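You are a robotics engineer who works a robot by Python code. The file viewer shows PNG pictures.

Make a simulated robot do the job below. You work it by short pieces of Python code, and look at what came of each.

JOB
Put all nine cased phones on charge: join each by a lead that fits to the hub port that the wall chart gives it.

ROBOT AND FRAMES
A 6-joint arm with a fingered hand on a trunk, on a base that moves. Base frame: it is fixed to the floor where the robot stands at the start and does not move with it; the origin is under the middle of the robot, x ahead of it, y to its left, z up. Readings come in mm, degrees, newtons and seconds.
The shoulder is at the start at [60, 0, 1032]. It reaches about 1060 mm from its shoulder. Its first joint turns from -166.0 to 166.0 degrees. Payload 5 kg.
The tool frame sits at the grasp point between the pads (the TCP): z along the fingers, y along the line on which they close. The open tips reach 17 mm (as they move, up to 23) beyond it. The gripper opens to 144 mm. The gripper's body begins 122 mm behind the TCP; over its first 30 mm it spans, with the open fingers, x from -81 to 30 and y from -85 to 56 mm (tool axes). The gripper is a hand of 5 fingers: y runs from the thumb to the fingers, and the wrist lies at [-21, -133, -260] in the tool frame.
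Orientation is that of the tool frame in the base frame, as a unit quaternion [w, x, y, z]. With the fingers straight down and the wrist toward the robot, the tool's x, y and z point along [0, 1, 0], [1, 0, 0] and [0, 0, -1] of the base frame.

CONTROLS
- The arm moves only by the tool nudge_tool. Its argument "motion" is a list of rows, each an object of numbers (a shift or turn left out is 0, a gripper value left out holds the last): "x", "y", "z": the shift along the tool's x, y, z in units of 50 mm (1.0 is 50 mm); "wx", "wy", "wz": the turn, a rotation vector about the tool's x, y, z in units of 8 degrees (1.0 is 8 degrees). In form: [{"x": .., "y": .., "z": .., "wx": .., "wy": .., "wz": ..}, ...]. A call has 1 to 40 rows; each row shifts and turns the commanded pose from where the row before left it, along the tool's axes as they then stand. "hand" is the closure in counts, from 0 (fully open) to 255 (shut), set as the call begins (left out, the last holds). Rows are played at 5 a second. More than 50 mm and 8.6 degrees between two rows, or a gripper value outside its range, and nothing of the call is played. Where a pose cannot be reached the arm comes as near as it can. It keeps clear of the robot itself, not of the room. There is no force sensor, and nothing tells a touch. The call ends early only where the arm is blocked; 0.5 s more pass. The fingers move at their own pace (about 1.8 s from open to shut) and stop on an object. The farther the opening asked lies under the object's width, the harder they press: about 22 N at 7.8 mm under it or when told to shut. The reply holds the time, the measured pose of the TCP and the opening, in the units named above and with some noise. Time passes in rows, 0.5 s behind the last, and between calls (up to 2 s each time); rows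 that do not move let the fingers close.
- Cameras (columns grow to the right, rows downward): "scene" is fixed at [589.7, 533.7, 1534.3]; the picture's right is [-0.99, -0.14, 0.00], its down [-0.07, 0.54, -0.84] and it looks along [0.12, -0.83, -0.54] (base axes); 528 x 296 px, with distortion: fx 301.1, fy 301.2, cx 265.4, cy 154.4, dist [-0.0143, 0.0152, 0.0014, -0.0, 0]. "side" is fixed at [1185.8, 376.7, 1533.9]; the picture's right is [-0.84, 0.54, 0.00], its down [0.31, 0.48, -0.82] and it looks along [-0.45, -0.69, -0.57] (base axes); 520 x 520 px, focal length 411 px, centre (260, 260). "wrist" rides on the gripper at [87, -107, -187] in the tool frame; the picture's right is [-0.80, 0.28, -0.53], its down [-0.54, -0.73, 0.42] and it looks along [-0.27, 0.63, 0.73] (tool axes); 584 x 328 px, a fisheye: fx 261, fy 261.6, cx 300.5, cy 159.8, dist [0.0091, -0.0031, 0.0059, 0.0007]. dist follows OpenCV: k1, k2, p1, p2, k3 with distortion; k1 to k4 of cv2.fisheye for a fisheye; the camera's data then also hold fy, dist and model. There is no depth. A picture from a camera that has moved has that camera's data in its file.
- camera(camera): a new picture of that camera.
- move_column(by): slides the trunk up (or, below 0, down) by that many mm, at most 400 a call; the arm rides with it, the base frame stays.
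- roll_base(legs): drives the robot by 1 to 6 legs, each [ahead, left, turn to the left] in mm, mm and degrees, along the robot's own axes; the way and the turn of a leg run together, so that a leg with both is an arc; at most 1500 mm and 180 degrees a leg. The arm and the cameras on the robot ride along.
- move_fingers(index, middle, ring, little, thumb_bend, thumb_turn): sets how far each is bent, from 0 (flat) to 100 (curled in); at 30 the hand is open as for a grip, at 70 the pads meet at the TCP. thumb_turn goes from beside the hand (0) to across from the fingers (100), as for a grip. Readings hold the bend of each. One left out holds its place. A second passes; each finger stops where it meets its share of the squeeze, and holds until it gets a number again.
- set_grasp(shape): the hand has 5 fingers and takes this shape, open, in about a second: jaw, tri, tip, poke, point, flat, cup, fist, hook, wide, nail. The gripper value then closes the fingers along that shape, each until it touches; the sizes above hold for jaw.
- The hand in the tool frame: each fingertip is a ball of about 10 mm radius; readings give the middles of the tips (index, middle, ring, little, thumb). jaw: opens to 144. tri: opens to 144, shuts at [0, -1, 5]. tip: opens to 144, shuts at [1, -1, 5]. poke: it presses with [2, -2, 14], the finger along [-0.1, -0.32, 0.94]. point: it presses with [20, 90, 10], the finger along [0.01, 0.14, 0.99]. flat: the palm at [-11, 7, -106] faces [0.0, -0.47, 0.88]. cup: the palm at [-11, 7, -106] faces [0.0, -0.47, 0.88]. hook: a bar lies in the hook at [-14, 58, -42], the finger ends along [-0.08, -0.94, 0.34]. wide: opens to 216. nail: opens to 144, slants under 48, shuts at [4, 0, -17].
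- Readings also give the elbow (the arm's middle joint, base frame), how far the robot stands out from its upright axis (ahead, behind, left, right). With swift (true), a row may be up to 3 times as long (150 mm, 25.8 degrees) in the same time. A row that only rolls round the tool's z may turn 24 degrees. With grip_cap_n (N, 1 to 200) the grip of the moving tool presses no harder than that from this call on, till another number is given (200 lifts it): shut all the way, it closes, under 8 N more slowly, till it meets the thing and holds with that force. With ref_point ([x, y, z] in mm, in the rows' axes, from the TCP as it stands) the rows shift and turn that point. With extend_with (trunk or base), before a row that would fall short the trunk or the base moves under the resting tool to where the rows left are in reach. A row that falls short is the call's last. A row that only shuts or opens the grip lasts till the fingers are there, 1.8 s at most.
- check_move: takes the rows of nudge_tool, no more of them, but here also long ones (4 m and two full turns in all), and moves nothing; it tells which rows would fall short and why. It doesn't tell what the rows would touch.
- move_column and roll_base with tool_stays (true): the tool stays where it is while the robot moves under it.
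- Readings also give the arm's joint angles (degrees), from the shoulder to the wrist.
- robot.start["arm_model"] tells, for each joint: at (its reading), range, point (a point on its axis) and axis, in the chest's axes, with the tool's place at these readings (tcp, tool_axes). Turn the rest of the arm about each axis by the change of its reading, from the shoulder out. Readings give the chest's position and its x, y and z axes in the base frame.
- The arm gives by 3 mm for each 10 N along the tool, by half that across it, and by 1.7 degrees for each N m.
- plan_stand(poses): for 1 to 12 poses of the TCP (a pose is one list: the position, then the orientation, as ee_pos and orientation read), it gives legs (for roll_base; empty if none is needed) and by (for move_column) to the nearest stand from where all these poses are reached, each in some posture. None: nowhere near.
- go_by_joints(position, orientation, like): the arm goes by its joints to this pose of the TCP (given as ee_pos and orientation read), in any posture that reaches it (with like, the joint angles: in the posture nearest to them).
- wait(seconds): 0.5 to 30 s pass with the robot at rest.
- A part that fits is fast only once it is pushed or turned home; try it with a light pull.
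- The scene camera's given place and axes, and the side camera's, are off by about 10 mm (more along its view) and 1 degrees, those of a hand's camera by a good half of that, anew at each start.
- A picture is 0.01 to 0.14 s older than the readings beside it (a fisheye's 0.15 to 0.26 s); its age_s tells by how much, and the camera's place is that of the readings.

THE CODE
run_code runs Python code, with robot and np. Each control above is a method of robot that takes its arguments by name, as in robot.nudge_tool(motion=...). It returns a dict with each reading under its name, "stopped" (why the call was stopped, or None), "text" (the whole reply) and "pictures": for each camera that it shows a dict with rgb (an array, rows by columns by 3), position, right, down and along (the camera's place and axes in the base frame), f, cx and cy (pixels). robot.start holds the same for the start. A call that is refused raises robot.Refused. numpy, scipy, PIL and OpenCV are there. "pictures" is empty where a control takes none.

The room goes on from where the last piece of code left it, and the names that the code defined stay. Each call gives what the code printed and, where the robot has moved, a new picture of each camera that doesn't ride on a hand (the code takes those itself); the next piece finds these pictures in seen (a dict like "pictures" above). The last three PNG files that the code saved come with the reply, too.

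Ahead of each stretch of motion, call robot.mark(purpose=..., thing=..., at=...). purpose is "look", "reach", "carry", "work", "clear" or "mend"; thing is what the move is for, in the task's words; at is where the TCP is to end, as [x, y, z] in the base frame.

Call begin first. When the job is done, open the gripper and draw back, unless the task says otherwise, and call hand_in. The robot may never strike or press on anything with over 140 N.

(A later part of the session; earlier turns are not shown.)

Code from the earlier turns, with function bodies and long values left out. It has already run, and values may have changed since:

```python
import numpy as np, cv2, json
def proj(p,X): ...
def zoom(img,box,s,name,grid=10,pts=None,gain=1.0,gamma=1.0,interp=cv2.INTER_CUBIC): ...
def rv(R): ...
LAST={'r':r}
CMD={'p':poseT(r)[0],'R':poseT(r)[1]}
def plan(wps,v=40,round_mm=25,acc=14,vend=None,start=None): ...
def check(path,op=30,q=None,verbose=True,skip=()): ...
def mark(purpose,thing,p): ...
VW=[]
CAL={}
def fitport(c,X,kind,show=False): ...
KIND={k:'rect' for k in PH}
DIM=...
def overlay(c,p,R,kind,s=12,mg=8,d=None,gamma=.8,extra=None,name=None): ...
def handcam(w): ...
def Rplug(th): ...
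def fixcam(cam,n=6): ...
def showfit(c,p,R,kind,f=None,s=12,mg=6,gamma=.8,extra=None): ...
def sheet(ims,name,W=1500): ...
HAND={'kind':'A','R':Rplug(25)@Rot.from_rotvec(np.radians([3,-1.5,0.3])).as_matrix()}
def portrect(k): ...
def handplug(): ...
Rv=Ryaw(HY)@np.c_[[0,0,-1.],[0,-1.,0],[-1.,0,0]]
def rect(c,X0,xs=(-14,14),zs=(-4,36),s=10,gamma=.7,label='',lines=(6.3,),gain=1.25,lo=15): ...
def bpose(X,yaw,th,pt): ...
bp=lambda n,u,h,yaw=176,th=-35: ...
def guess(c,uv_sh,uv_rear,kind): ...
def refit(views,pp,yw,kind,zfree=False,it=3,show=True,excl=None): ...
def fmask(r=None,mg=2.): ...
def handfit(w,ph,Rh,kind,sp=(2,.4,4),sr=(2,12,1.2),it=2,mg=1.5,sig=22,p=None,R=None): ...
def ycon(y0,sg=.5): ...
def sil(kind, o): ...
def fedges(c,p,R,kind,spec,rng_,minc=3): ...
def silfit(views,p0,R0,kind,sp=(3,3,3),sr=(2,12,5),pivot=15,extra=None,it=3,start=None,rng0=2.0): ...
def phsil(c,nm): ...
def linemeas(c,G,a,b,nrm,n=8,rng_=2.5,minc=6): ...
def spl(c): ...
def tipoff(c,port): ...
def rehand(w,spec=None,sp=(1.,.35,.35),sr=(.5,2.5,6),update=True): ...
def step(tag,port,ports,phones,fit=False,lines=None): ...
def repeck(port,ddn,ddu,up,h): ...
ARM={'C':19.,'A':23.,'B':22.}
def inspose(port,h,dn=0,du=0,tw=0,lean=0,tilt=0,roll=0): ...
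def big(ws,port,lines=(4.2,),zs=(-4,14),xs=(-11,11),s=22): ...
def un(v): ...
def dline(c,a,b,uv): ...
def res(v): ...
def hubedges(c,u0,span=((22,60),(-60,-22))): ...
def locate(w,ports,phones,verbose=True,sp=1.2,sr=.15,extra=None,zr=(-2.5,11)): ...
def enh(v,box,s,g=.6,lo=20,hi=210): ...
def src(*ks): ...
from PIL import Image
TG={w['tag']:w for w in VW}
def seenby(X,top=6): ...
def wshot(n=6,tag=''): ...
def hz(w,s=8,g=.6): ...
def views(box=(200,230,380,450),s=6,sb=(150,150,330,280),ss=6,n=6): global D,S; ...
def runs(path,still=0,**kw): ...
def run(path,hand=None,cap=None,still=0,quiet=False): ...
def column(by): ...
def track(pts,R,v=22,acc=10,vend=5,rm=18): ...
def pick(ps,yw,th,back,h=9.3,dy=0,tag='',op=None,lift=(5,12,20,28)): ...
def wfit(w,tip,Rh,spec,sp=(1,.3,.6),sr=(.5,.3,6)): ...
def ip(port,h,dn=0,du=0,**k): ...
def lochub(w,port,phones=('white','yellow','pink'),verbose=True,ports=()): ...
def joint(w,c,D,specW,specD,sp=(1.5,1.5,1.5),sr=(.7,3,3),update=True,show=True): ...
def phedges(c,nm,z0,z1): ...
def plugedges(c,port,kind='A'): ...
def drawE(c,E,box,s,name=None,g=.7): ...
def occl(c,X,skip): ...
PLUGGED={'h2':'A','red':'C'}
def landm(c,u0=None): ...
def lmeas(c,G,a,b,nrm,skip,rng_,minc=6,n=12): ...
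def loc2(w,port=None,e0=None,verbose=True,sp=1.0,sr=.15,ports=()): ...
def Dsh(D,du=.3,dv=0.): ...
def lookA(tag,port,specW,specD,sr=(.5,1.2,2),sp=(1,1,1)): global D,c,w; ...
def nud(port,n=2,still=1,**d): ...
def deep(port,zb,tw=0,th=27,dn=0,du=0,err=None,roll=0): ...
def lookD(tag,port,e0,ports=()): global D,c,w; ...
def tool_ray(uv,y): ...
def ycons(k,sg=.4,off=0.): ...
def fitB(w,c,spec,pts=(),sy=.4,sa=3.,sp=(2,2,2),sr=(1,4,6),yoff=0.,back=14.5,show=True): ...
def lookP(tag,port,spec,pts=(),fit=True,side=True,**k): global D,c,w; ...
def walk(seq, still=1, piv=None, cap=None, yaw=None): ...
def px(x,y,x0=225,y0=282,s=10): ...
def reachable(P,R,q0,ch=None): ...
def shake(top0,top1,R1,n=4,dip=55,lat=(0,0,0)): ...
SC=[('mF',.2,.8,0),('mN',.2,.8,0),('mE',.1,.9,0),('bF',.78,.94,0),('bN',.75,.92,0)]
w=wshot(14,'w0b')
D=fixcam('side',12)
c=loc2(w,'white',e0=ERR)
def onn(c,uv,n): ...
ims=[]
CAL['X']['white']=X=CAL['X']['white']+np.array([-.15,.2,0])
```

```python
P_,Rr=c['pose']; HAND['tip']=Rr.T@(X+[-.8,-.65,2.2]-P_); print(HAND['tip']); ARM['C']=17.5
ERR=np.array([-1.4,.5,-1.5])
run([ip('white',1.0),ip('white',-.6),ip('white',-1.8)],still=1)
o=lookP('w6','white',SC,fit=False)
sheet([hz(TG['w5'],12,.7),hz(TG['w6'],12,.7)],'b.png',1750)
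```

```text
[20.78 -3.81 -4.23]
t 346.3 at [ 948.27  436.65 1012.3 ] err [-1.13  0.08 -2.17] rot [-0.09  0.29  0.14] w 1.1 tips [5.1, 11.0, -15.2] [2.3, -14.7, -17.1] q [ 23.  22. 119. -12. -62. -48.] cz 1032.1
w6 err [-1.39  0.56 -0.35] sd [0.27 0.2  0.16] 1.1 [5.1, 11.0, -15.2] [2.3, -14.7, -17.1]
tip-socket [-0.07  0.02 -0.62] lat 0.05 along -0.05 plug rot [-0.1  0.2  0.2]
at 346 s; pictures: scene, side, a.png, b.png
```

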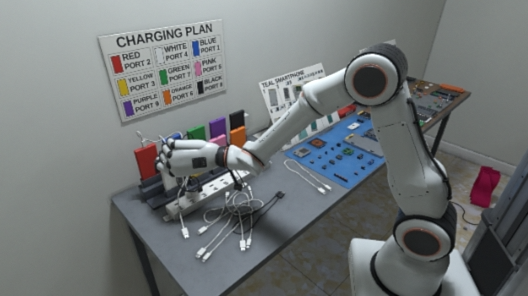

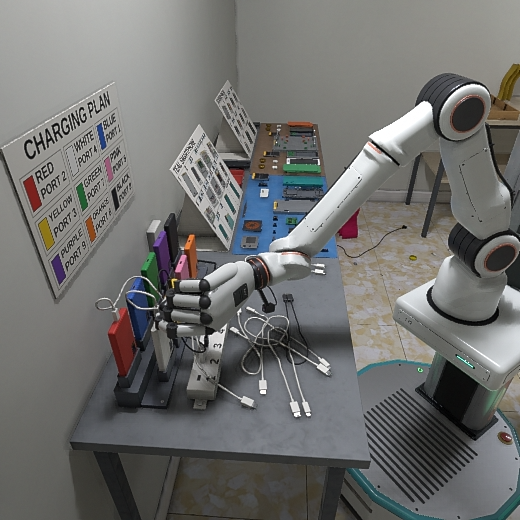

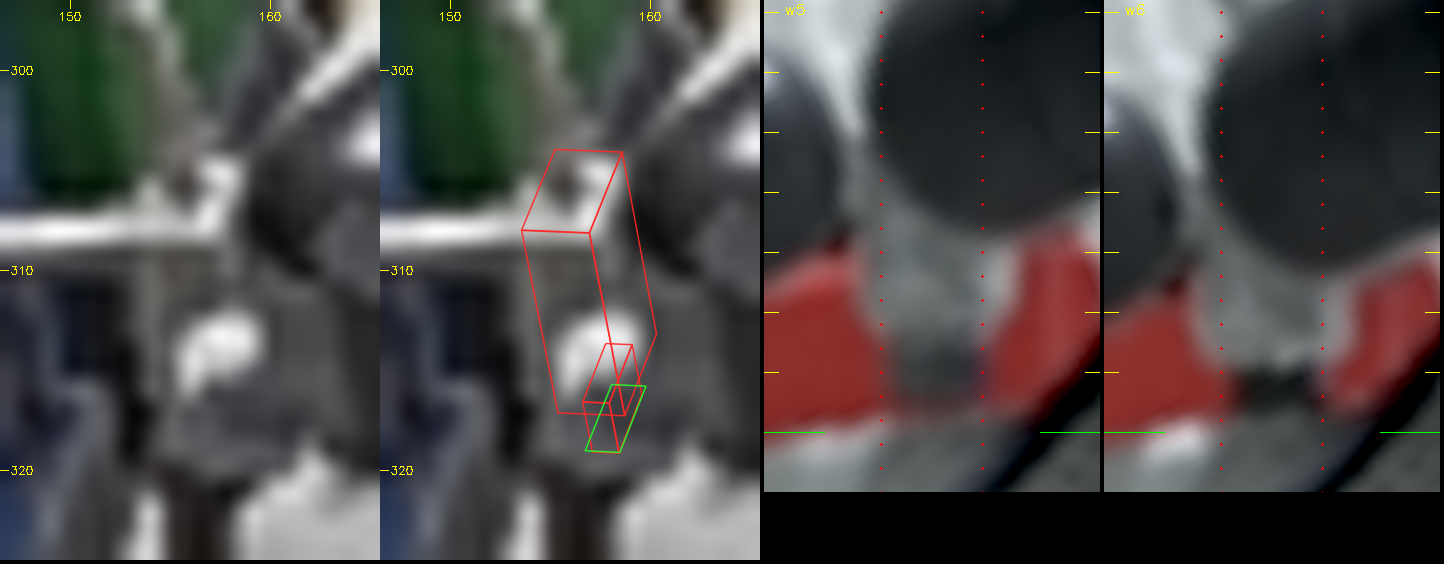

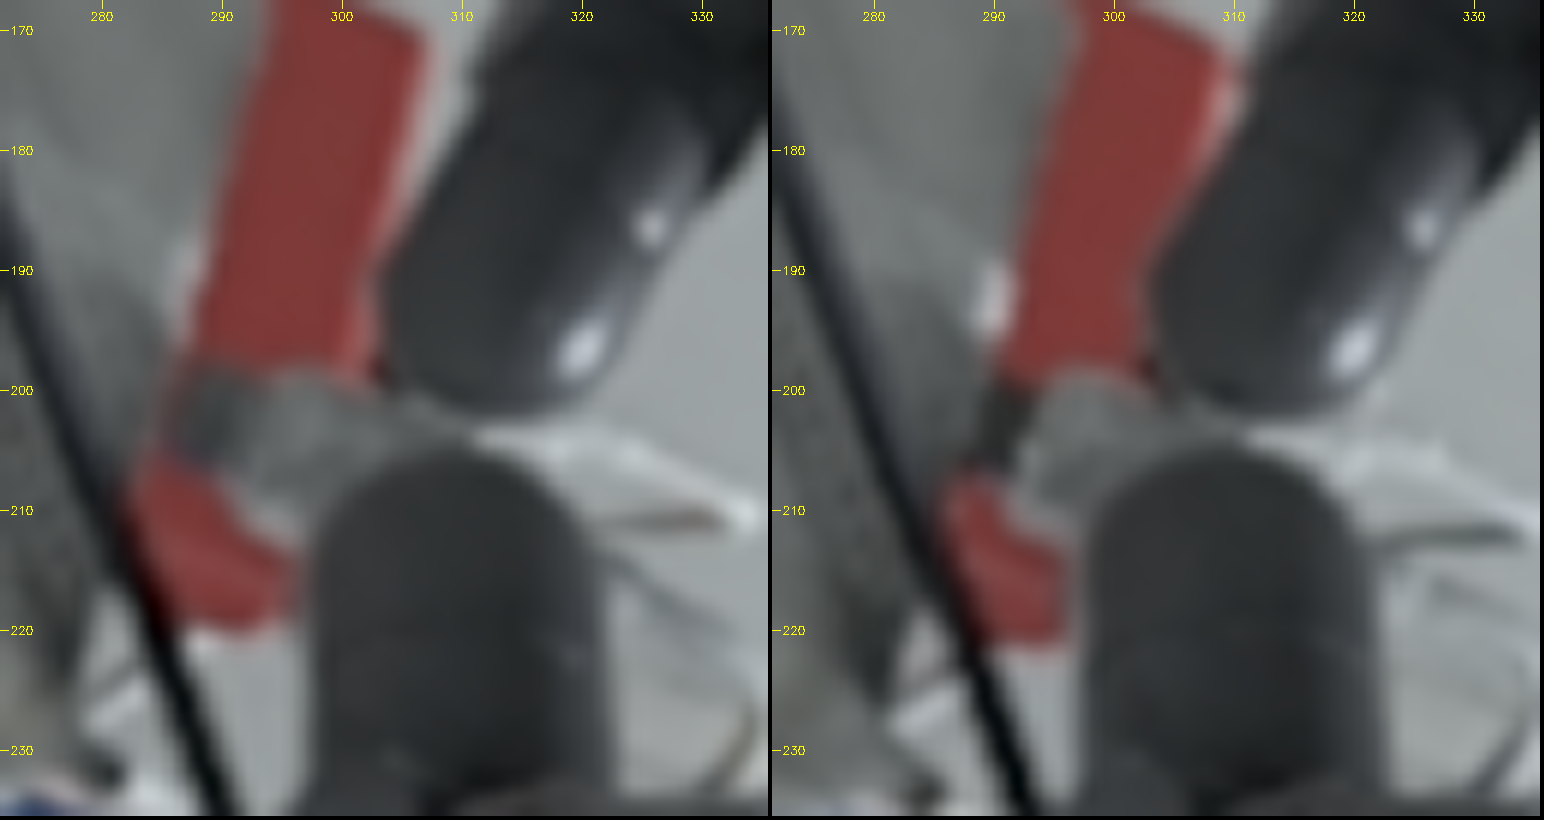

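```python
ims=[]
PL=set(PLUGGED)
for t in ['redlow','r0','r1','r2','r3','r4','r5','r6','r7','r8','r9','r9b','r9c','r9d','reddone']:
    ww=TG[t]
    try:
        PLUGGED.clear(); PLUGGED.update({'h2'})
        cc=loc2(ww,'red',verbose=False)
        ft=ww['r']['fingertips']
        print(t,ww['r']['t'],'err',cc['err'].round(1),'tcp-X',(cc['pose'][0]-CAL['X']['red']).round(1),ft[0],ft[4])
        ims.append(rect(cc,CAL['X']['red'],zs=(-4,24),s=11,gain=1.4,label=t,lines=(4.2,)))
    except Exception as e: print(t,e)
PLUGGED.clear(); PLUGGED.update(PL)
sheet(ims,'a.png',1600)
```

```text
redlow 'h'
r0 'h'
r1 'h'
r2 'h'
r3 'h'
r4 'h'
r5 'h'
r6 'h'
r7 'h'
r8 'h'
r9 'h'
r9b 'h'
r9c 'h'
r9d 'h'
reddone 'h'
Traceback (most recent call last):
  File "code279", line 12, in <module>
    PLUGGED.clear(); PLUGGED.update(PL)
                     ~~~~~~~~~~~~~~^^^^
ValueError: dictionary update sequence element #0 has length 3; 2 is required
at 346 s; pictures: none, as the robot has not moved
```

```python
PL={'h2':'A','red':'C','h3':'A','yellow':'B'}
ims=[]
PLUGGED.clear(); PLUGGED.update({'h2':'A'})
for t in ['redlow','r0','r1','r2','r3','r4','r5','r6','r7','r8','r9','r9b','r9c','r9d','reddone']:
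    ww=TG[t]
    try:
        cc=loc2(ww,'red',verbose=False)
        ft=ww['r']['fingertips']
        print(t,ww['r']['t'],'err',cc['err'].round(1),'tcp-X',(cc['pose'][0]-CAL['X']['red']).round(1),ft[0],ft[4])
        ims.append(rect(cc,CAL['X']['red'],zs=(-4,24),s=11,gain=1.4,label=t,lines=(4.2,)))
    except Exception as e: print(t,e)
PLUGGED.clear(); PLUGGED.update(PL)
sheet(ims,'a.png',1600)
```

```text
redlow 129.8 err [ 2.1 -1.5  1.4] tcp-X [ 4.8  1.  21.8] [3.9, 11.4, -15.3] [3.7, -14.9, -17.8]
r0 130.8 err [ 2.2 -1.   0. ] tcp-X [ 5.4  0.5 20. ] [3.9, 11.4, -15.3] [3.7, -14.9, -17.8]
r1 132.1 err [ 2.3 -0.8  1.9] tcp-X [ 6.   0.7 18. ] [3.9, 11.4, -15.3] [3.7, -14.9, -17.8]
r2 132.8 err [ 2.2 -0.2  4.3] tcp-X [ 5.9  1.2 17.3] [3.9, 11.7, -15.1] [3.4, -14.5, -17.7]
r3 134.5 err [ 2.  -1.   2.4] tcp-X [ 6.7  0.6 16.5] [3.9, 11.7, -15.1] [3.1, -14.1, -18.3]
r4 138.5 err [ 1.9 -1.3 -0.1] tcp-X [ 4.5  0.5 17.6] [5.4, 11.6, -14.8] [5.4, -15.3, -16.8]
r5 140.0 err [ 1.8 -0.3  2.9] tcp-X [ 4.5  1.9 14.6] [5.4, 11.6, -14.8] [3.2, -15.0, -16.8]
r6 141.0 err [ 2.1 -0.6  3.6] tcp-X [ 4.8  0.6 14.6] [4.4, 12.4, -14.6] [1.8, -14.9, -16.5]
r7 142.0 err [ 1.6 -1.   1.9] tcp-X [ 4.6  1.4 14. ] [4.4, 12.4, -14.6] [1.9, -13.4, -18.6]
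r8 143.3 err [ 1.7 -1.6  4.6] tcp-X [ 4.7  0.7 13.7] [5.0, 12.4, -13.6] [1.9, -13.4, -18.6]
r9 144.3 err [ 2.3 -1.3  2. ] tcp-X [5.6 1.3 8.8] [5.1, 11.4, -14.8] [3.7, -15.1, -16.6]
r9b 144.3 err [ 1.7 -0.3 -0.2] tcp-X [4.9 2.3 6.6] [5.1, 11.4, -14.8] [3.7, -15.1, -16.6]
r9c 144.3 err [ 1.7 -0.3 -0.2] tcp-X [5.  2.3 6.6] [5.1, 11.4, -14.8] [3.7, -15.1, -16.6]
r9d 146.6 err [ 1.7 -0.3 -0.1] tcp-X [5.  2.3 6.7] [5.9, 5.2, -18.0] [4.4, -9.9, -18.1]
reddone 175.5 err [ 2.2 -0.7  1. ] tcp-X [-35.1  -0.9  44.7] [2.2, 24.2, -15.2] [3.6, -24.1, -17.7]
at 346 s; pictures: a.png
```

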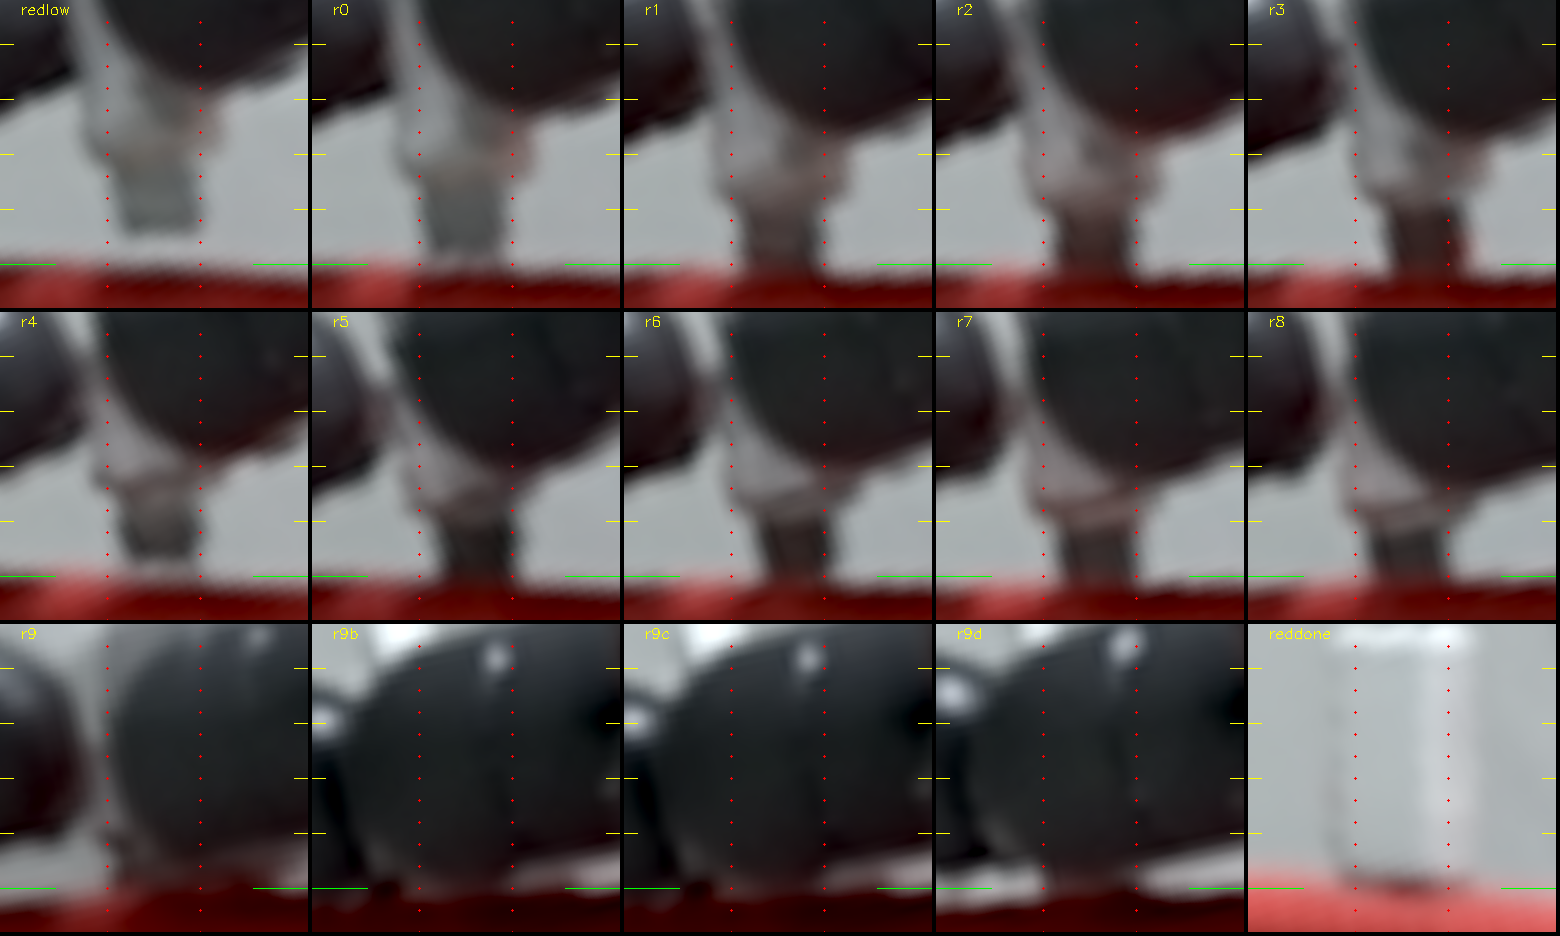

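```python
import linecache,re
ks=[k for k in linecache.cache if re.match(r'code\d+$',k)]
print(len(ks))
def hist(pat,maxc=1200):
    for k in sorted(ks_(),key=lambda s:int(s[4:])):
        t=''.join(linecache.cache[k][2])
        if re.search(pat,t) and 'def hist' not in t and "for t in ['redlow'" not in t: print('#####',k); print(t[:maxc])
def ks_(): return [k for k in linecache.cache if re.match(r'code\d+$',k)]
hist(r"\(\s*(\d+,)?'r[1-9]b?'",900)
```

```text
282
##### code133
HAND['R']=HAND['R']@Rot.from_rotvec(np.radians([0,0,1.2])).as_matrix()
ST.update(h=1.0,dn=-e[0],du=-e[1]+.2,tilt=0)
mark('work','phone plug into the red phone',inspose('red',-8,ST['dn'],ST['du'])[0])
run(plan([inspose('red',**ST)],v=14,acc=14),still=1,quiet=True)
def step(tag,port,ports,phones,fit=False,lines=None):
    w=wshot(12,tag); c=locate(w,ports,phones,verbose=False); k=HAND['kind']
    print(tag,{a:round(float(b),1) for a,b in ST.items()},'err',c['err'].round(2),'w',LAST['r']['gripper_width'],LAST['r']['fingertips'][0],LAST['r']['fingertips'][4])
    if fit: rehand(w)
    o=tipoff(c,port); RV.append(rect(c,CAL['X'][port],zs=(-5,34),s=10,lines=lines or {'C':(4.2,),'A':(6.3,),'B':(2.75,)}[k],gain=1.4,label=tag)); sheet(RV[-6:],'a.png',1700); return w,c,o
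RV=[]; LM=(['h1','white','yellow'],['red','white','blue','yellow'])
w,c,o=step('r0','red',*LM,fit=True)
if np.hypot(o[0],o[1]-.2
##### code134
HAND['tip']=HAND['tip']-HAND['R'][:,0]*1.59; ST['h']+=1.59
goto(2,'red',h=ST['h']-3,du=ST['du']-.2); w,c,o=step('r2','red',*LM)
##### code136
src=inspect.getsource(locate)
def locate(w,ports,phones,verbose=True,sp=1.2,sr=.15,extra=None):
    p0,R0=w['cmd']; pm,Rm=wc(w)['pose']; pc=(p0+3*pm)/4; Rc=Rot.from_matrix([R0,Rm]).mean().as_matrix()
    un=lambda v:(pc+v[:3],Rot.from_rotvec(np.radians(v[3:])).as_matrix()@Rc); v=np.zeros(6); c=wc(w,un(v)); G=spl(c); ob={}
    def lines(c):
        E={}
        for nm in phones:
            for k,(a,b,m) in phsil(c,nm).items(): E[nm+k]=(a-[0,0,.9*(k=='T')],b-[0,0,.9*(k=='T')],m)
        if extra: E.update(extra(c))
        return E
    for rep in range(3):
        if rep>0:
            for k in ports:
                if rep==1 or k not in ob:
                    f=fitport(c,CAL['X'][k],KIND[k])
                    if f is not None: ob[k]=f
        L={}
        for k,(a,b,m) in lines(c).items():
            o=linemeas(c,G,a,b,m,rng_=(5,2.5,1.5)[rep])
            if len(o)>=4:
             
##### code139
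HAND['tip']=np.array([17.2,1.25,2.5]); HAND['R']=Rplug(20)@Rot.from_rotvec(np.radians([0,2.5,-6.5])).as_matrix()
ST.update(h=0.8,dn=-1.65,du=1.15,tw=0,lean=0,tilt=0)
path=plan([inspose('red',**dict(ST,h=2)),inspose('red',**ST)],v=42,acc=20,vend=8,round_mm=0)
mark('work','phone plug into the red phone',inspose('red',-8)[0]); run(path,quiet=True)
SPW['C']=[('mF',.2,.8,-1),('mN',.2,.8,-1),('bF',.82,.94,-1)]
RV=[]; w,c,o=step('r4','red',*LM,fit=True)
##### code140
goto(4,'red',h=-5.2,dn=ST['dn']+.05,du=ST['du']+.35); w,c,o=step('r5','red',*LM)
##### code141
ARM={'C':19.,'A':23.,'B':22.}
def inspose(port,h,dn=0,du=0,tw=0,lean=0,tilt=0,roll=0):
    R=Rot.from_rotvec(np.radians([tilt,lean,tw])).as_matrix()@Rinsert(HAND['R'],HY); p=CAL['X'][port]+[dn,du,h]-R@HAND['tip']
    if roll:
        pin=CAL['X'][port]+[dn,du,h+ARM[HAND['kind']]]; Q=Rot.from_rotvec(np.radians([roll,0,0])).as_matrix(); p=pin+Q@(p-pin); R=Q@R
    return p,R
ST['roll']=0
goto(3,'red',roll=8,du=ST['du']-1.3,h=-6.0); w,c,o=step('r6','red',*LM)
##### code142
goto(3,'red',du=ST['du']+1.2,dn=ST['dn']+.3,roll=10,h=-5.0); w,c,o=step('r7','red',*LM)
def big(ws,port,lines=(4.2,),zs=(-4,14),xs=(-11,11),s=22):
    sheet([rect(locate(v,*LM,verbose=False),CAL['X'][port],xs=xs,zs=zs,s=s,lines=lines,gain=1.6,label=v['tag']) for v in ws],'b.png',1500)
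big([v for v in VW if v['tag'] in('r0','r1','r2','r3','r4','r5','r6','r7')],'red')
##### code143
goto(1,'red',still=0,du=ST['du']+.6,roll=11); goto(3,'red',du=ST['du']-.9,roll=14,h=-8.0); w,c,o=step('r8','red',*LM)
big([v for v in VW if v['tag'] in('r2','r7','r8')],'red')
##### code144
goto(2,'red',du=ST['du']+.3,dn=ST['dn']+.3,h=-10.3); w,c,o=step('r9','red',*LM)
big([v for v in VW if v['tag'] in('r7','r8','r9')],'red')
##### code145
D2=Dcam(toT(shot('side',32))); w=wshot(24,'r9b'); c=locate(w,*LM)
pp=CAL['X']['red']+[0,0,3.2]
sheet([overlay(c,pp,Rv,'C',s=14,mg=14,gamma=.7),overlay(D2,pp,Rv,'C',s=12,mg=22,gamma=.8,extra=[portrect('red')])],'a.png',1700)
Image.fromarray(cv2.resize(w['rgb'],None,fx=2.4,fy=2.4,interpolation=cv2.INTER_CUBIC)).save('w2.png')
at 346 s; pictures: none, as the robot has not moved
```

```python
D=fixcam('side',40)
P_,Rr=c['pose']; ph,Rh=handplug(); ft=np.array(LAST['r']['fingertips'])
g=dict(D); lum=D['avg']@np.array([.299,.587,.114]); g['avg']=np.clip((D['avg']-10)*1.9,0,255)
th=np.linspace(0,2*np.pi,40); ex=[portrect('white')]
for i in(0,1,4):
    B=P_+Rr@ft[i]; ex.append(B+10*(np.cos(th)[:,None]*D['right']+np.sin(th)[:,None]*D['down']))
im=overlay(g,P_+Rr@ph,Rr@Rh,'C',s=28,mg=9,extra=ex,gamma=.8); Image.fromarray(im).save('a.png')
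print(np.round(lum[302:322,149:162]).astype(int))
```

```text
[[ 25  29  26  41  57  59  74  75  58  59  34  47  98]
 [ 23  26  25  33  53  58  71  87 100  56  36  65  61]
 [ 18  24  22  27  48  61  85  95  93  63  55  45  42]
 [ 15  22  21  20  40  66  75  78 186 188  63  25  31]
 [  8  13  10  21  48 144  74  55 138 166  48  25  29]
 [ 63  62  62 105 119 159 140 107 215 115  24  13  24]
 [247 247 235 211 177 181 167 173 190  90  22   9  17]
 [104  86  75  64  58  74  69  67  72  83  40  16  11]
 [ 38  40  38  42  53  79  56  61  58  84  49  55  23]
 [ 29  12  12  13  42  80  65  56  49  61  56  64  68]
 [ 35  14  13  13  39  80  56  55  65 111  81  49  56]
 [ 42  16  14  14  41  75  59 115 204 221 175  56  52]
 [ 47  14  15  10  16  69  82 185 199 212 176  58  53]
 [ 48  17  18  10  12  60  72 195 155 141  88  54  61]
 [ 48  67  76  34  13  65  68 135  62  58  51  55  59]
 [ 26  35  69  54   6  19  68  65  58  46  44  47  42]
 [ 18  41  72  57   7  30  75  65  65  47  43  41  35]
 [ 37  67  65  48   7  39  70  70  69  68  67  61  57]
 [ 46  71  50  46  30  37  28  38  67  64  53  70  96]
 [ 67  63  42  43  54  76  27  22  24  14  51 150 199]]
at 346 s; pictures: a.png
```

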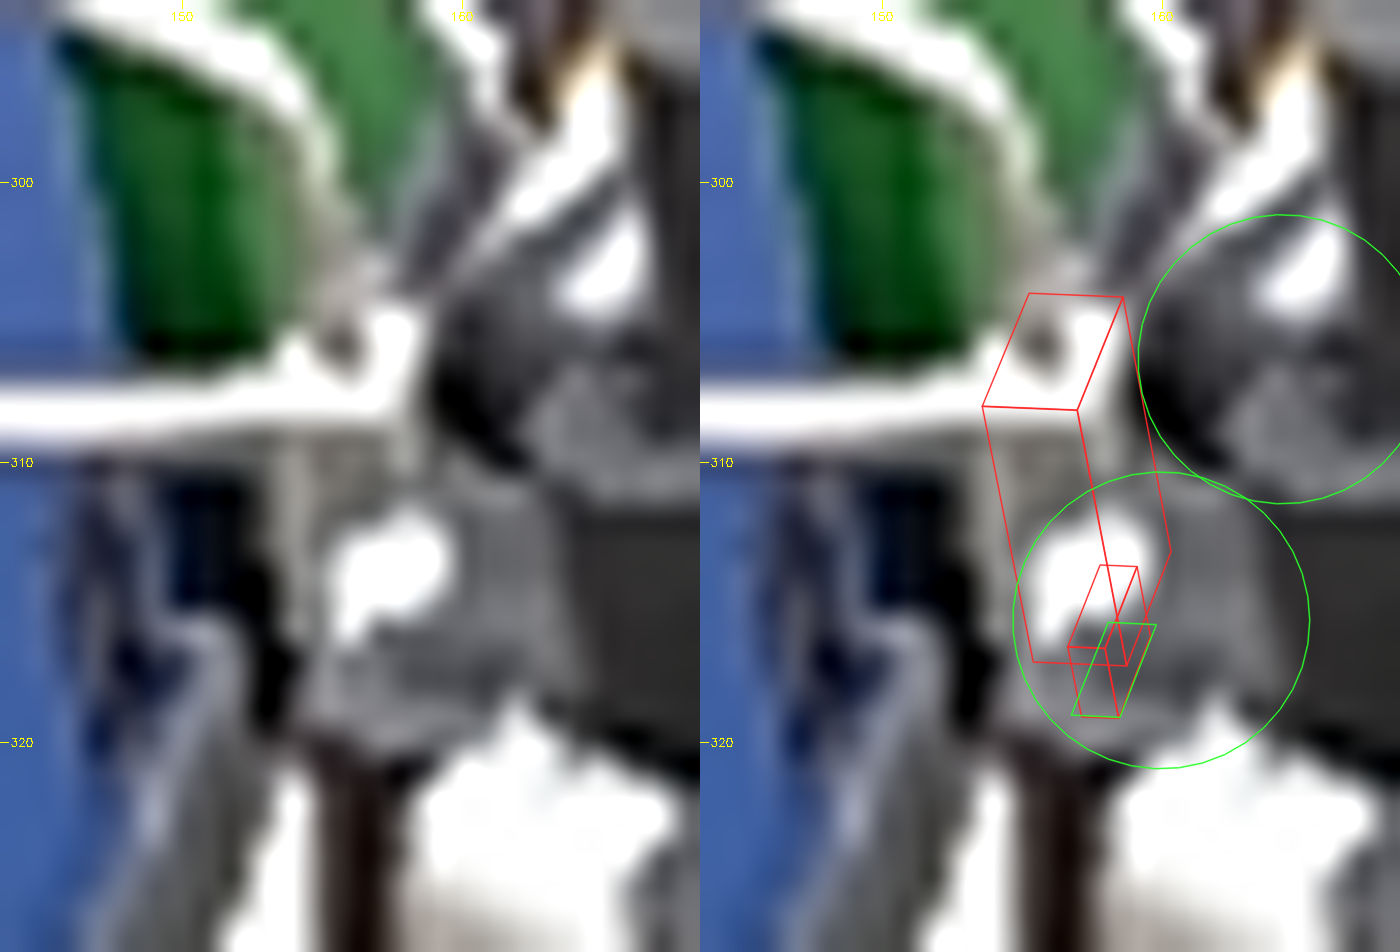

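```python
ims=[zoom(TG[t]['avg'],(280,170,340,235),9,None,gamma=.6) for t in ['r9d','reddone','w6']]
for nm in ['D2','D3','Dp','Dg','Dn','Dc','D2_']:
    d=globals()[nm]
    print(nm,[k for k in d if k not in('rgb','avg')][:14])
sheet(ims,'a.png',1700)
print([ (v['tag'],v['r']['t'],v['r']['gripper_width']) for v in VW][-60:])
```

```text
D2 ['position', 'right', 'down', 'along', 'f', 'cx', 'cy', 'age_s', 'r']
D3 ['position', 'right', 'down', 'along', 'f', 'cx', 'cy', 'age_s', 'r']
Dp ['position', 'right', 'down', 'along', 'f', 'cx', 'cy', 'age_s', 'r']
Dg ['position', 'right', 'down', 'along', 'f', 'cx', 'cy', 'age_s', 'r']
Dn ['position', 'right', 'down', 'along', 'f', 'cx', 'cy', 'age_s', 'r']
Dc ['position', 'right', 'down', 'along', 'f', 'cx', 'cy', 'age_s', 'r']
D2_ ['position', 'right', 'down', 'along', 'f', 'cx', 'cy', 'age_s', 'r']
[('n11', 168.2, 2.2), ('n12', 169.4, 2.9), ('n13', 170.2, 2.8), ('n13b', 170.2, 2.8), ('pull', 171.7, 1.9), ('reddone', 175.5, 27.0), ('B5hover', 179.4, 20.5), ('B5down', 181.3, 17.5), ('B5shut', 182.9, 4.8), ('B5shut2', 182.9, 4.8), ('B5lift', 186.0, 4.7), ('B5ex1', 191.6, 3.8), ('B5ex2', 194.9, 3.7), ('B5ex3', 197.9, 3.5), ('B5ex5', 206.5, 3.9), ('B5ex6', 209.9, 3.9), ('B5free', 216.3, 2.3), ('B5hang', 228.3, 1.7), ('B5laid', 237.3, 0.3), ('A5hover', 241.7, 29.0), ('A5down', 242.6, 29.6), ('A5shut', 243.9, 12.5), ('h3hover', 249.3, 7.6), ('h3low', 251.8, 6.8), ('h3a', 253.8, 6.7), ('h3b', 255.5, 5.3), ('h3c', 256.8, 3.4), ('h3d', 258.6, 3.8), ('h3e', 261.1, 3.3), ('h3f', 263.6, 3.8), ('h3deep', 265.6, 27.9), ('h3push', 268.8, 10.7), ('h3push2', 270.0, 10.6), ('h3pull', 271.0, 9.8), ('h3done', 272.5, 28.3), ('B5hover2', 275.9, 22.1), ('B5bdown', 278.8, 22.0), ('B5bshut', 280.8, 4.5), ('yhover', 286.7, 3.2), ('y1', 288.3, 3.2), ('y2',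 289.6, 2.9), ('y3', 291.1, 0.8), ('y4', 292.8, 0.9), ('y5', 295.3, 0.9), ('y6', 297.0, 2.0), ('y7', 298.0, 1.6), ('ydone', 301.3, 25.4), ('C7hover', 305.7, 17.2), ('C7down', 307.4, 17.0), ('C7shut', 309.2, 7.0), ('C7ex1', 313.2, 4.7), ('C7free', 325.5, 4.9), ('w0', 336.6, 3.2), ('w0b', 336.6, 3.2), ('w1', 339.0, 2.9), ('w2', 341.1, 2.9), ('w3', 342.6, 2.5), ('w4', 344.1, 1.4), ('w5', 345.0, 2.2), ('w6', 346.3, 1.1)]
at 346 s; pictures: a.png
```

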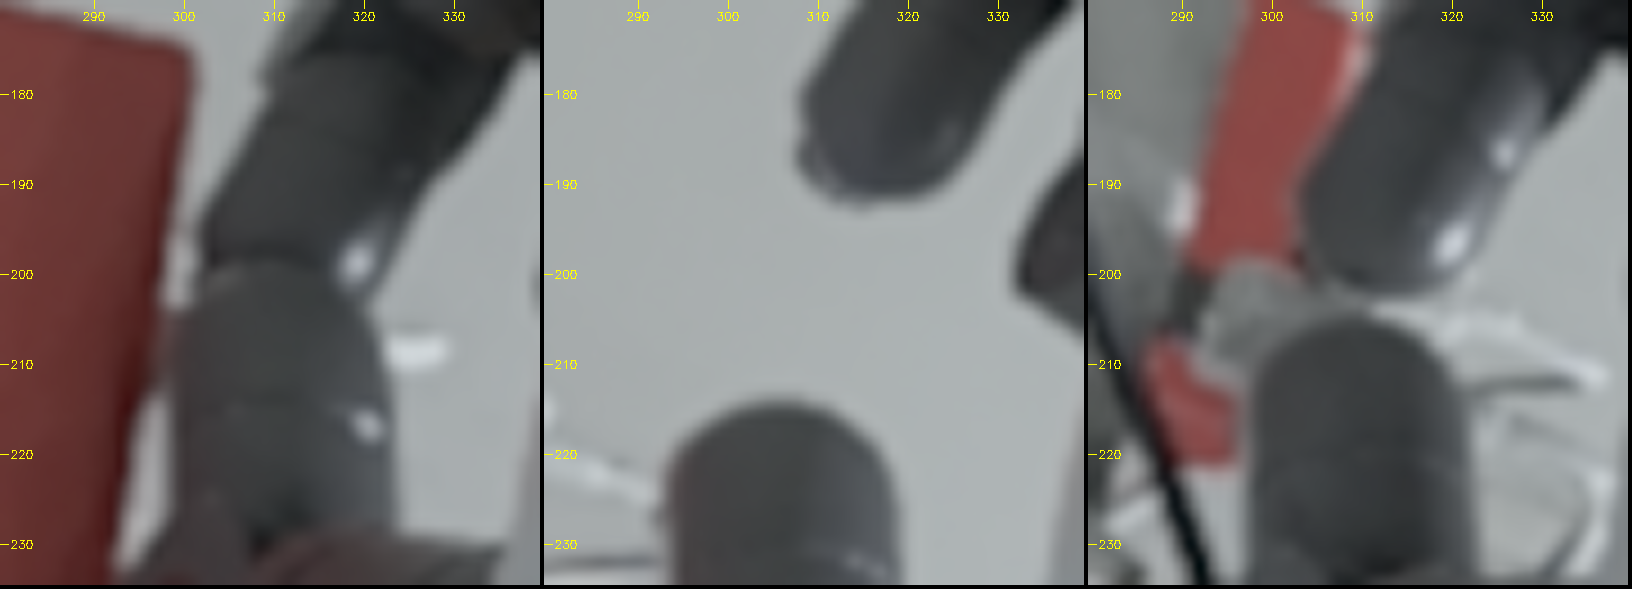

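```python
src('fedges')
H1=dict(HAND)
SCr=[('mF',0.3,0.85,0),('mN',0.4,0.9,0),('bF',0.72,0.94,0),('bN',0.75,0.92,0)]
ims=joint(w,c,D,SCr,[('bB',0.15,0.85,-1)],sp=(.5,2,3),sr=(1,6,5)); tipoff(c,'white')
sheet(ims,'a.png',1700)
```

```text
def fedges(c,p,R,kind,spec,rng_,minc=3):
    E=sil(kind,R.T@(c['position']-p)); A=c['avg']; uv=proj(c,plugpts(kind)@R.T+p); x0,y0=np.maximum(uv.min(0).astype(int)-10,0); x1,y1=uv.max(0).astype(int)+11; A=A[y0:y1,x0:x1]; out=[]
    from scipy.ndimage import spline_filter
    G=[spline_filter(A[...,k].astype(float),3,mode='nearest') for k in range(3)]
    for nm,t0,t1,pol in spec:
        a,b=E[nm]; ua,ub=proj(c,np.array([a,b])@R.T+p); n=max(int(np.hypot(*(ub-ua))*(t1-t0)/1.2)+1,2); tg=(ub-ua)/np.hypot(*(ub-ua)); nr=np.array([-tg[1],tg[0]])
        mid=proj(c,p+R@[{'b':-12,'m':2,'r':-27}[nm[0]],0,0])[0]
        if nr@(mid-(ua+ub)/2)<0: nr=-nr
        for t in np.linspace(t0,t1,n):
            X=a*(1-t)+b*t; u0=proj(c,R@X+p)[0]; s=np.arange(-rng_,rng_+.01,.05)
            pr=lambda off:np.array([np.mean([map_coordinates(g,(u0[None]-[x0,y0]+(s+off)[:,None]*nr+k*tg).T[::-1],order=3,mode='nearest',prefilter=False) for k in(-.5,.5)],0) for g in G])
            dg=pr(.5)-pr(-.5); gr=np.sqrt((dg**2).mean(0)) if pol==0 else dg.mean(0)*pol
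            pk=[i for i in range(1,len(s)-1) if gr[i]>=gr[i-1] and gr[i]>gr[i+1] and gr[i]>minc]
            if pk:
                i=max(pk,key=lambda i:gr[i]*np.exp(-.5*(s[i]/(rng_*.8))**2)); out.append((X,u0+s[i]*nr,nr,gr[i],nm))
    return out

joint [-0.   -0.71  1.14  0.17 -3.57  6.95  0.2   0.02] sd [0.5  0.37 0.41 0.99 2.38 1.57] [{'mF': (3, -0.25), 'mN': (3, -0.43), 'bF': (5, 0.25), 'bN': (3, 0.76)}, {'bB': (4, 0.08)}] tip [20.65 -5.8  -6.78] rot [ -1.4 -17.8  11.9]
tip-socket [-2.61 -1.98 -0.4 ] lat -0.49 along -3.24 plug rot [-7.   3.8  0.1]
at 346 s; pictures: a.png
```

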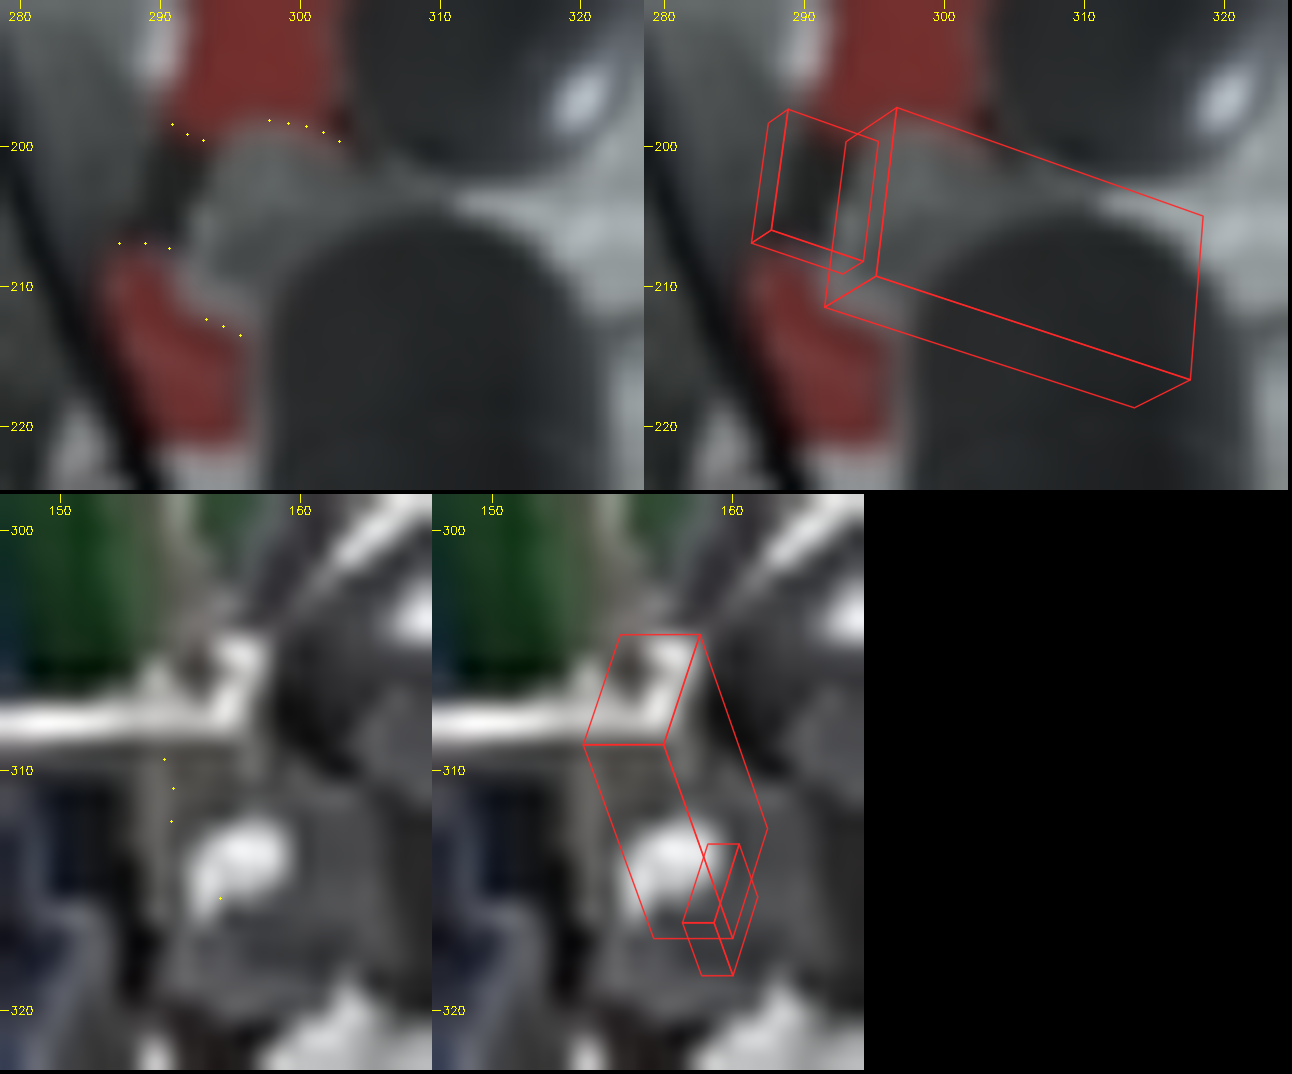

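```python
HAND.update(H1)
ims=joint(w,c,D,SCr,[('bB',0.2,0.9,1)],sp=(.5,2,3),sr=(1,6,5)); tipoff(c,'white')
sheet(ims,'a.png',1700)
```

```text
joint [ 0.01 -1.27 -1.55  0.13 -8.07  6.66  0.32  0.04] sd [0.5  0.37 0.45 0.99 2.12 1.45] [{'mF': (3, -0.28), 'mN': (3, -0.41), 'bF': (5, 0.44), 'bN': (4, 0.46)}, {'bB': (6, 0.07)}] tip [20.46 -5.11 -5.87] rot [ -1.2 -22.3  11.7]
tip-socket [-1.67 -1.31 -0.25] lat -0.35 along -2.09 plug rot [-6.7  8.3  0.1]
at 346 s; pictures: a.png
```

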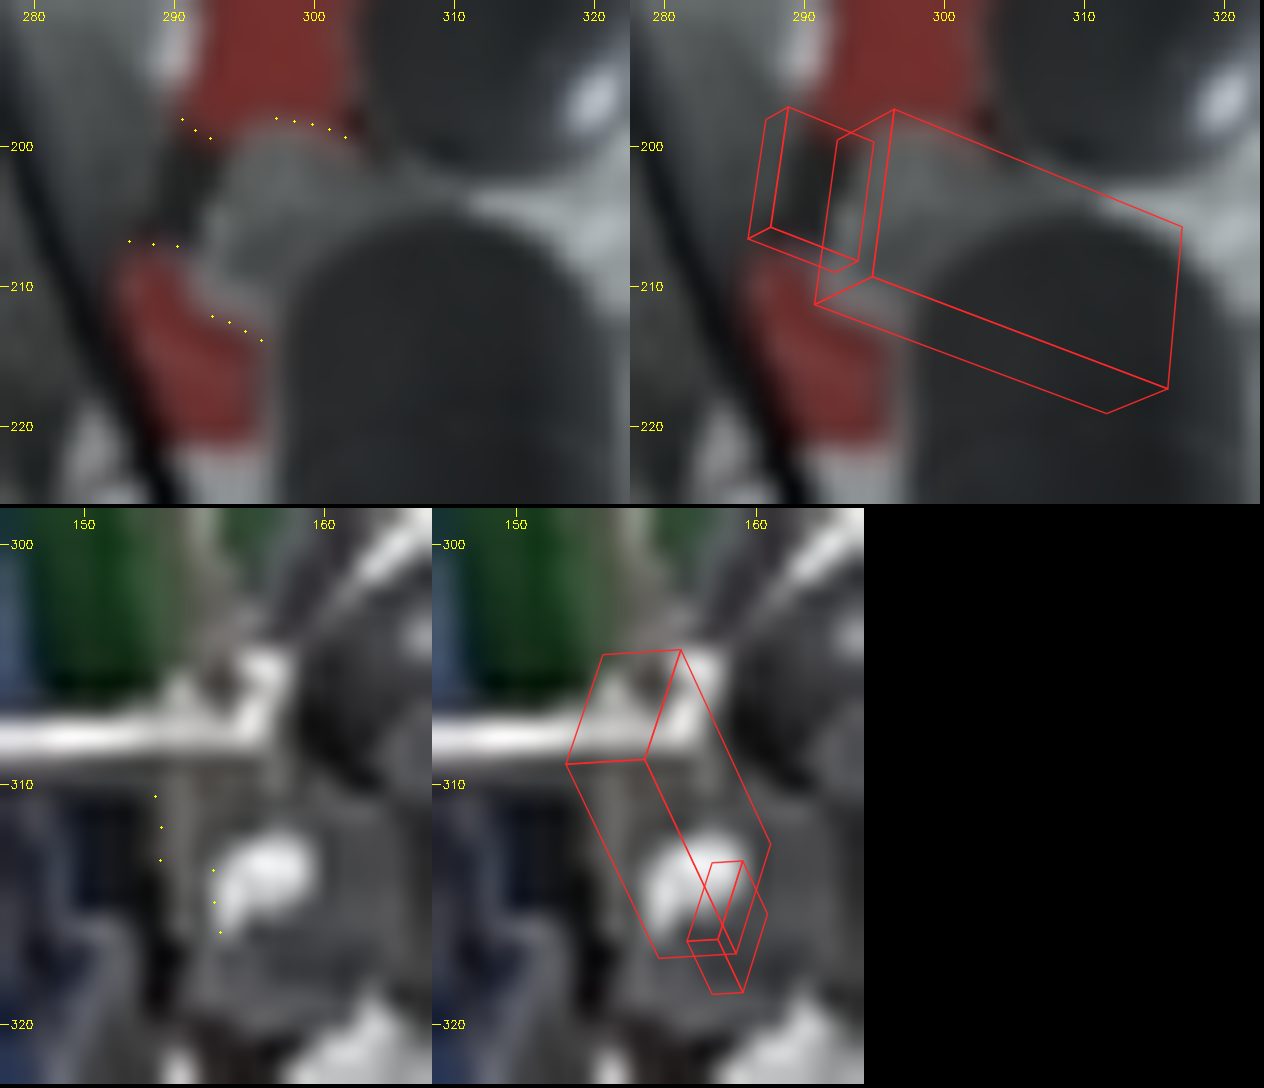

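```python
def fitM(w,c,spec,lines,sp=(.5,2,3),sr=(1,6,5),sy=1.0,back=11,start=None):
    k=HAND['kind']; hc=handcam(w); ph,Rh=handplug(); ft=np.array(w['r']['fingertips']); ym=(ft[0,1]+ft[4,1])/2; P_,Rr=c['pose']
    def extra(p,R):
        r=[((p-R[:,0]*back)[1]-ym)/sy]
        for cam,a,b,uv,sg in lines:
            A,B=proj(cam,P_+(p+np.array([a,b],float)@R.T)@Rr.T); t=(B-A)/np.hypot(*(B-A)); d=np.array(uv)-A; r.append((t[0]*d[1]-t[1]*d[0])/sg)
        return np.array(r)
    p_,R_,info,F=silfit([(hc,spec,.25)],ph,Rh,k,sp=sp,sr=sr,pivot=back,rng0=1.8,extra=extra)
    HAND['R']=R_; HAND['tip']=p_+R_[:,0]*DIM[k]['l']; print('fit',info['v'],'sd',info['sd'][:6],info['res'],'extra',extra(p_,R_).round(1),'tip',HAND['tip'].round(2),'rot',np.degrees(rv(Rplug(20).T@R_)).round(1))
    return [showfit(hc,p_,R_,k,F[0],s=14,mg=6),overlay(lines[0][0],P_+Rr@p_,Rr@R_,k,s=22,mg=6)]
print(Rv)
HAND.update(H1); L_,W_,H_=23.2,5.8,3.5
s=1 if (Rv@[0,0,1])[0]>0 else -1; sy_=1 if (Rv@[0,1,0])[1]>0 else -1
bl=((-L_,sy_*W_,s*H_),(0,sy_*W_,s*H_)); fr=((-L_,sy_*W_,-s*H_),(-L_,-sy_*W_,-s*H_)); rb=((-L_,sy_*W_,-s*H_),(-L_,sy_*W_,s*H_))
ims=fitM(w,c,SCr,[(D,*bl,(153.0,311.5),.25),(D,*bl,(153.5,315),.25),(D,*fr,(158.3,305.3),.3),(D,*fr,(157.4,308.2),.3),(D,*rb,(156,308.4),.4)]); tipoff(c,'white')
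sheet(ims,'a.png',1700)
```

```text
[[ 0.   -0.01 -1.  ]
 [ 0.   -1.    0.01]
 [-1.    0.    0.  ]]
fit [ 0.16 -0.97 -1.65 -0.04  6.31 -1.8   0.38] sd [0.45 0.25 0.29 0.98 1.73 1.5 ] [{'mF': (2, 0.04), 'mN': (3, -0.34), 'bF': (5, 0.28), 'bN': (4, 0.27)}] extra [ 0.5  1.4 -0.   0.1  1.1  0.1] tip [20.61 -2.29 -0.66] rot [-0.9 -8.   3.1]
tip-socket [ 3.51  1.52 -0.68] lat -0.35 along 3.81 plug rot [ 1.7 -6.1  0.3]
at 346 s; pictures: a.png
```

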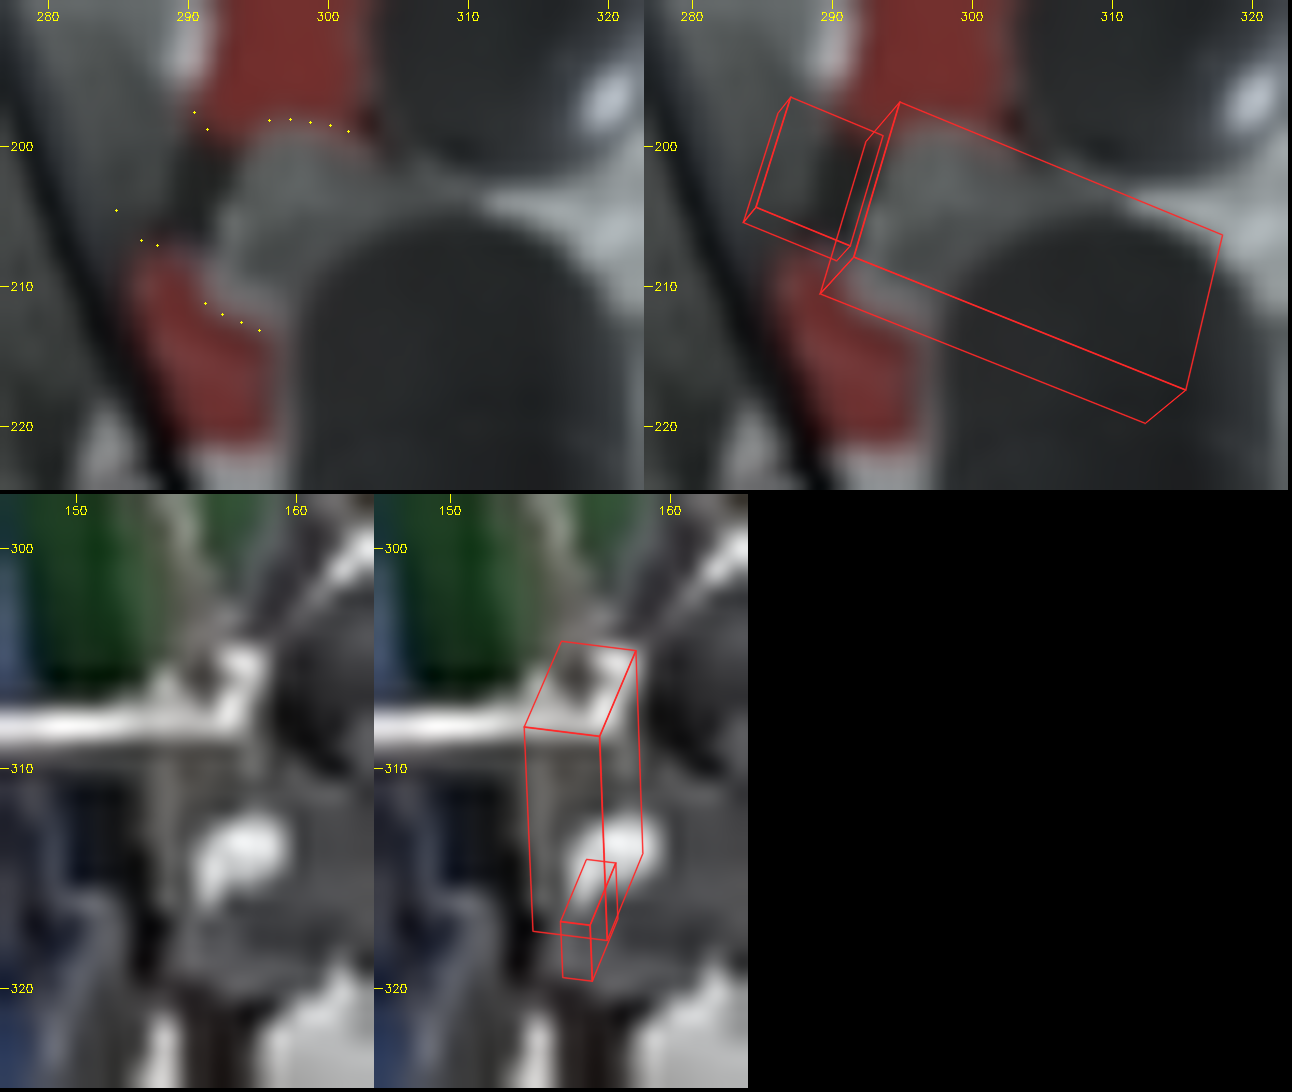

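```python
HAND['tip']=HAND['tip']-HAND['R'][:,0]*.4
ERR=np.array([-1.2,1.0,-1.6])
p0,R0=CMD['p'].copy(),CMD['R'].copy(); g=ip('white',1.6)
path=plan([(p0+[0,0,3.5],R0),g],v=16,acc=8,vend=5,round_mm=2); check(path,8)
run(path,still=1)
o=lookP('w7','white',SC,fit=False); D=fixcam('side',30)
P_,Rr=c['pose']; ph,Rh=handplug(); g=dict(D); lum=D['avg']@np.array([.299,.587,.114]); g['avg']=np.clip((D['avg']-10)*1.5,0,255)
sheet([overlay(g,P_+Rr@ph,Rr@Rh,'C',s=24,mg=7,extra=[portrect('white')]),overlay(handcam(w),ph,Rh,'C',s=14,mg=6)],'b.png',1900)
print(np.round(lum[302:322,149:162]).astype(int))
```

```text
rows 4 ikerr 0.0 qend [ 23.  19. 117. -20. -50. -44.] qmin [ 23.  19. 117. -20. -60. -48.] qmax [ 23.  22. 119. -13. -50. -44.] dq [0. 1. 0. 3. 5. 2.]
  clear {'front': (2.7, 14, 0), 'back': (46.4, 0, 0)}
t 347.5 at [ 946.22  435.21 1012.4 ] err [-1.64  0.02 -4.77] rot [0.13 0.4  0.11] w 1.4 tips [5.1, 11.0, -15.2] [2.3, -14.7, -17.1] q [ 23.  19. 118. -21. -50. -44.] cz 1032.0
w7 err [-0.65  0.72 -1.59] sd [0.29 0.2  0.16] 1.4 [5.1, 11.0, -15.2] [2.3, -14.7, -17.1]
tip-socket [ 0.44 -0.28  1.64] lat -0.46 along 0.25 plug rot [0.  0.3 0.2]
[[ 24  28  23  41  59  68  78 110 111  75  37  52  54]
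 [ 23  26  24  33  54  54  75  95 137 228  74  47  27]
 [ 20  24  23  28  48  50  77  80 108 212 124  41  18]
 [ 15  24  22  22  42  69 117  80 135 183  95  25  14]
 [ 11  15  14  11  42 116 203 193 203 169 124  37  19]
 [ 46  47  54  55  96  66  86  84  98 110 120  77  35]
 [190 193 219 211 197 114  56  58  46  93 123  75  49]
 [125 116 106  81  64  73  56  54  51  73  88  59  66]
 [ 47  44  41  44  51  74  67  59  59  63 105  52  52]
 [ 27  10  10  15  28  25  75  55  89 182 198 110  53]
 [ 35  14  15  16  19  17  51  85 180 199 211  99  52]
 [ 42  16  15  17  16  17  29  78 189 158 146  59  56]
 [ 47  14  15  14  14  17  42  70 104  60  56  51  44]
 [ 48  18  19  13  11  14  46  63  61  51  42  46  43]
 [ 48  67  76  36  11  16  65  67  63  48  40  41  31]
 [ 26  35  69  54  12  14  60  69  65  66  66  56  53]
 [ 18  41  72  57  11   7  30  54  63  71  55  50  94]
 [ 35  67  65  49   7   9  61  26  23  19  21  96 136]
 [ 46  71  49  46  29  27 100  32  21  17  75 169 131]
 [ 67  63  43  42  45  98 121  34  19  30 127 150 152]]
at 348 s; pictures: scene, side, a.png, b.png
```

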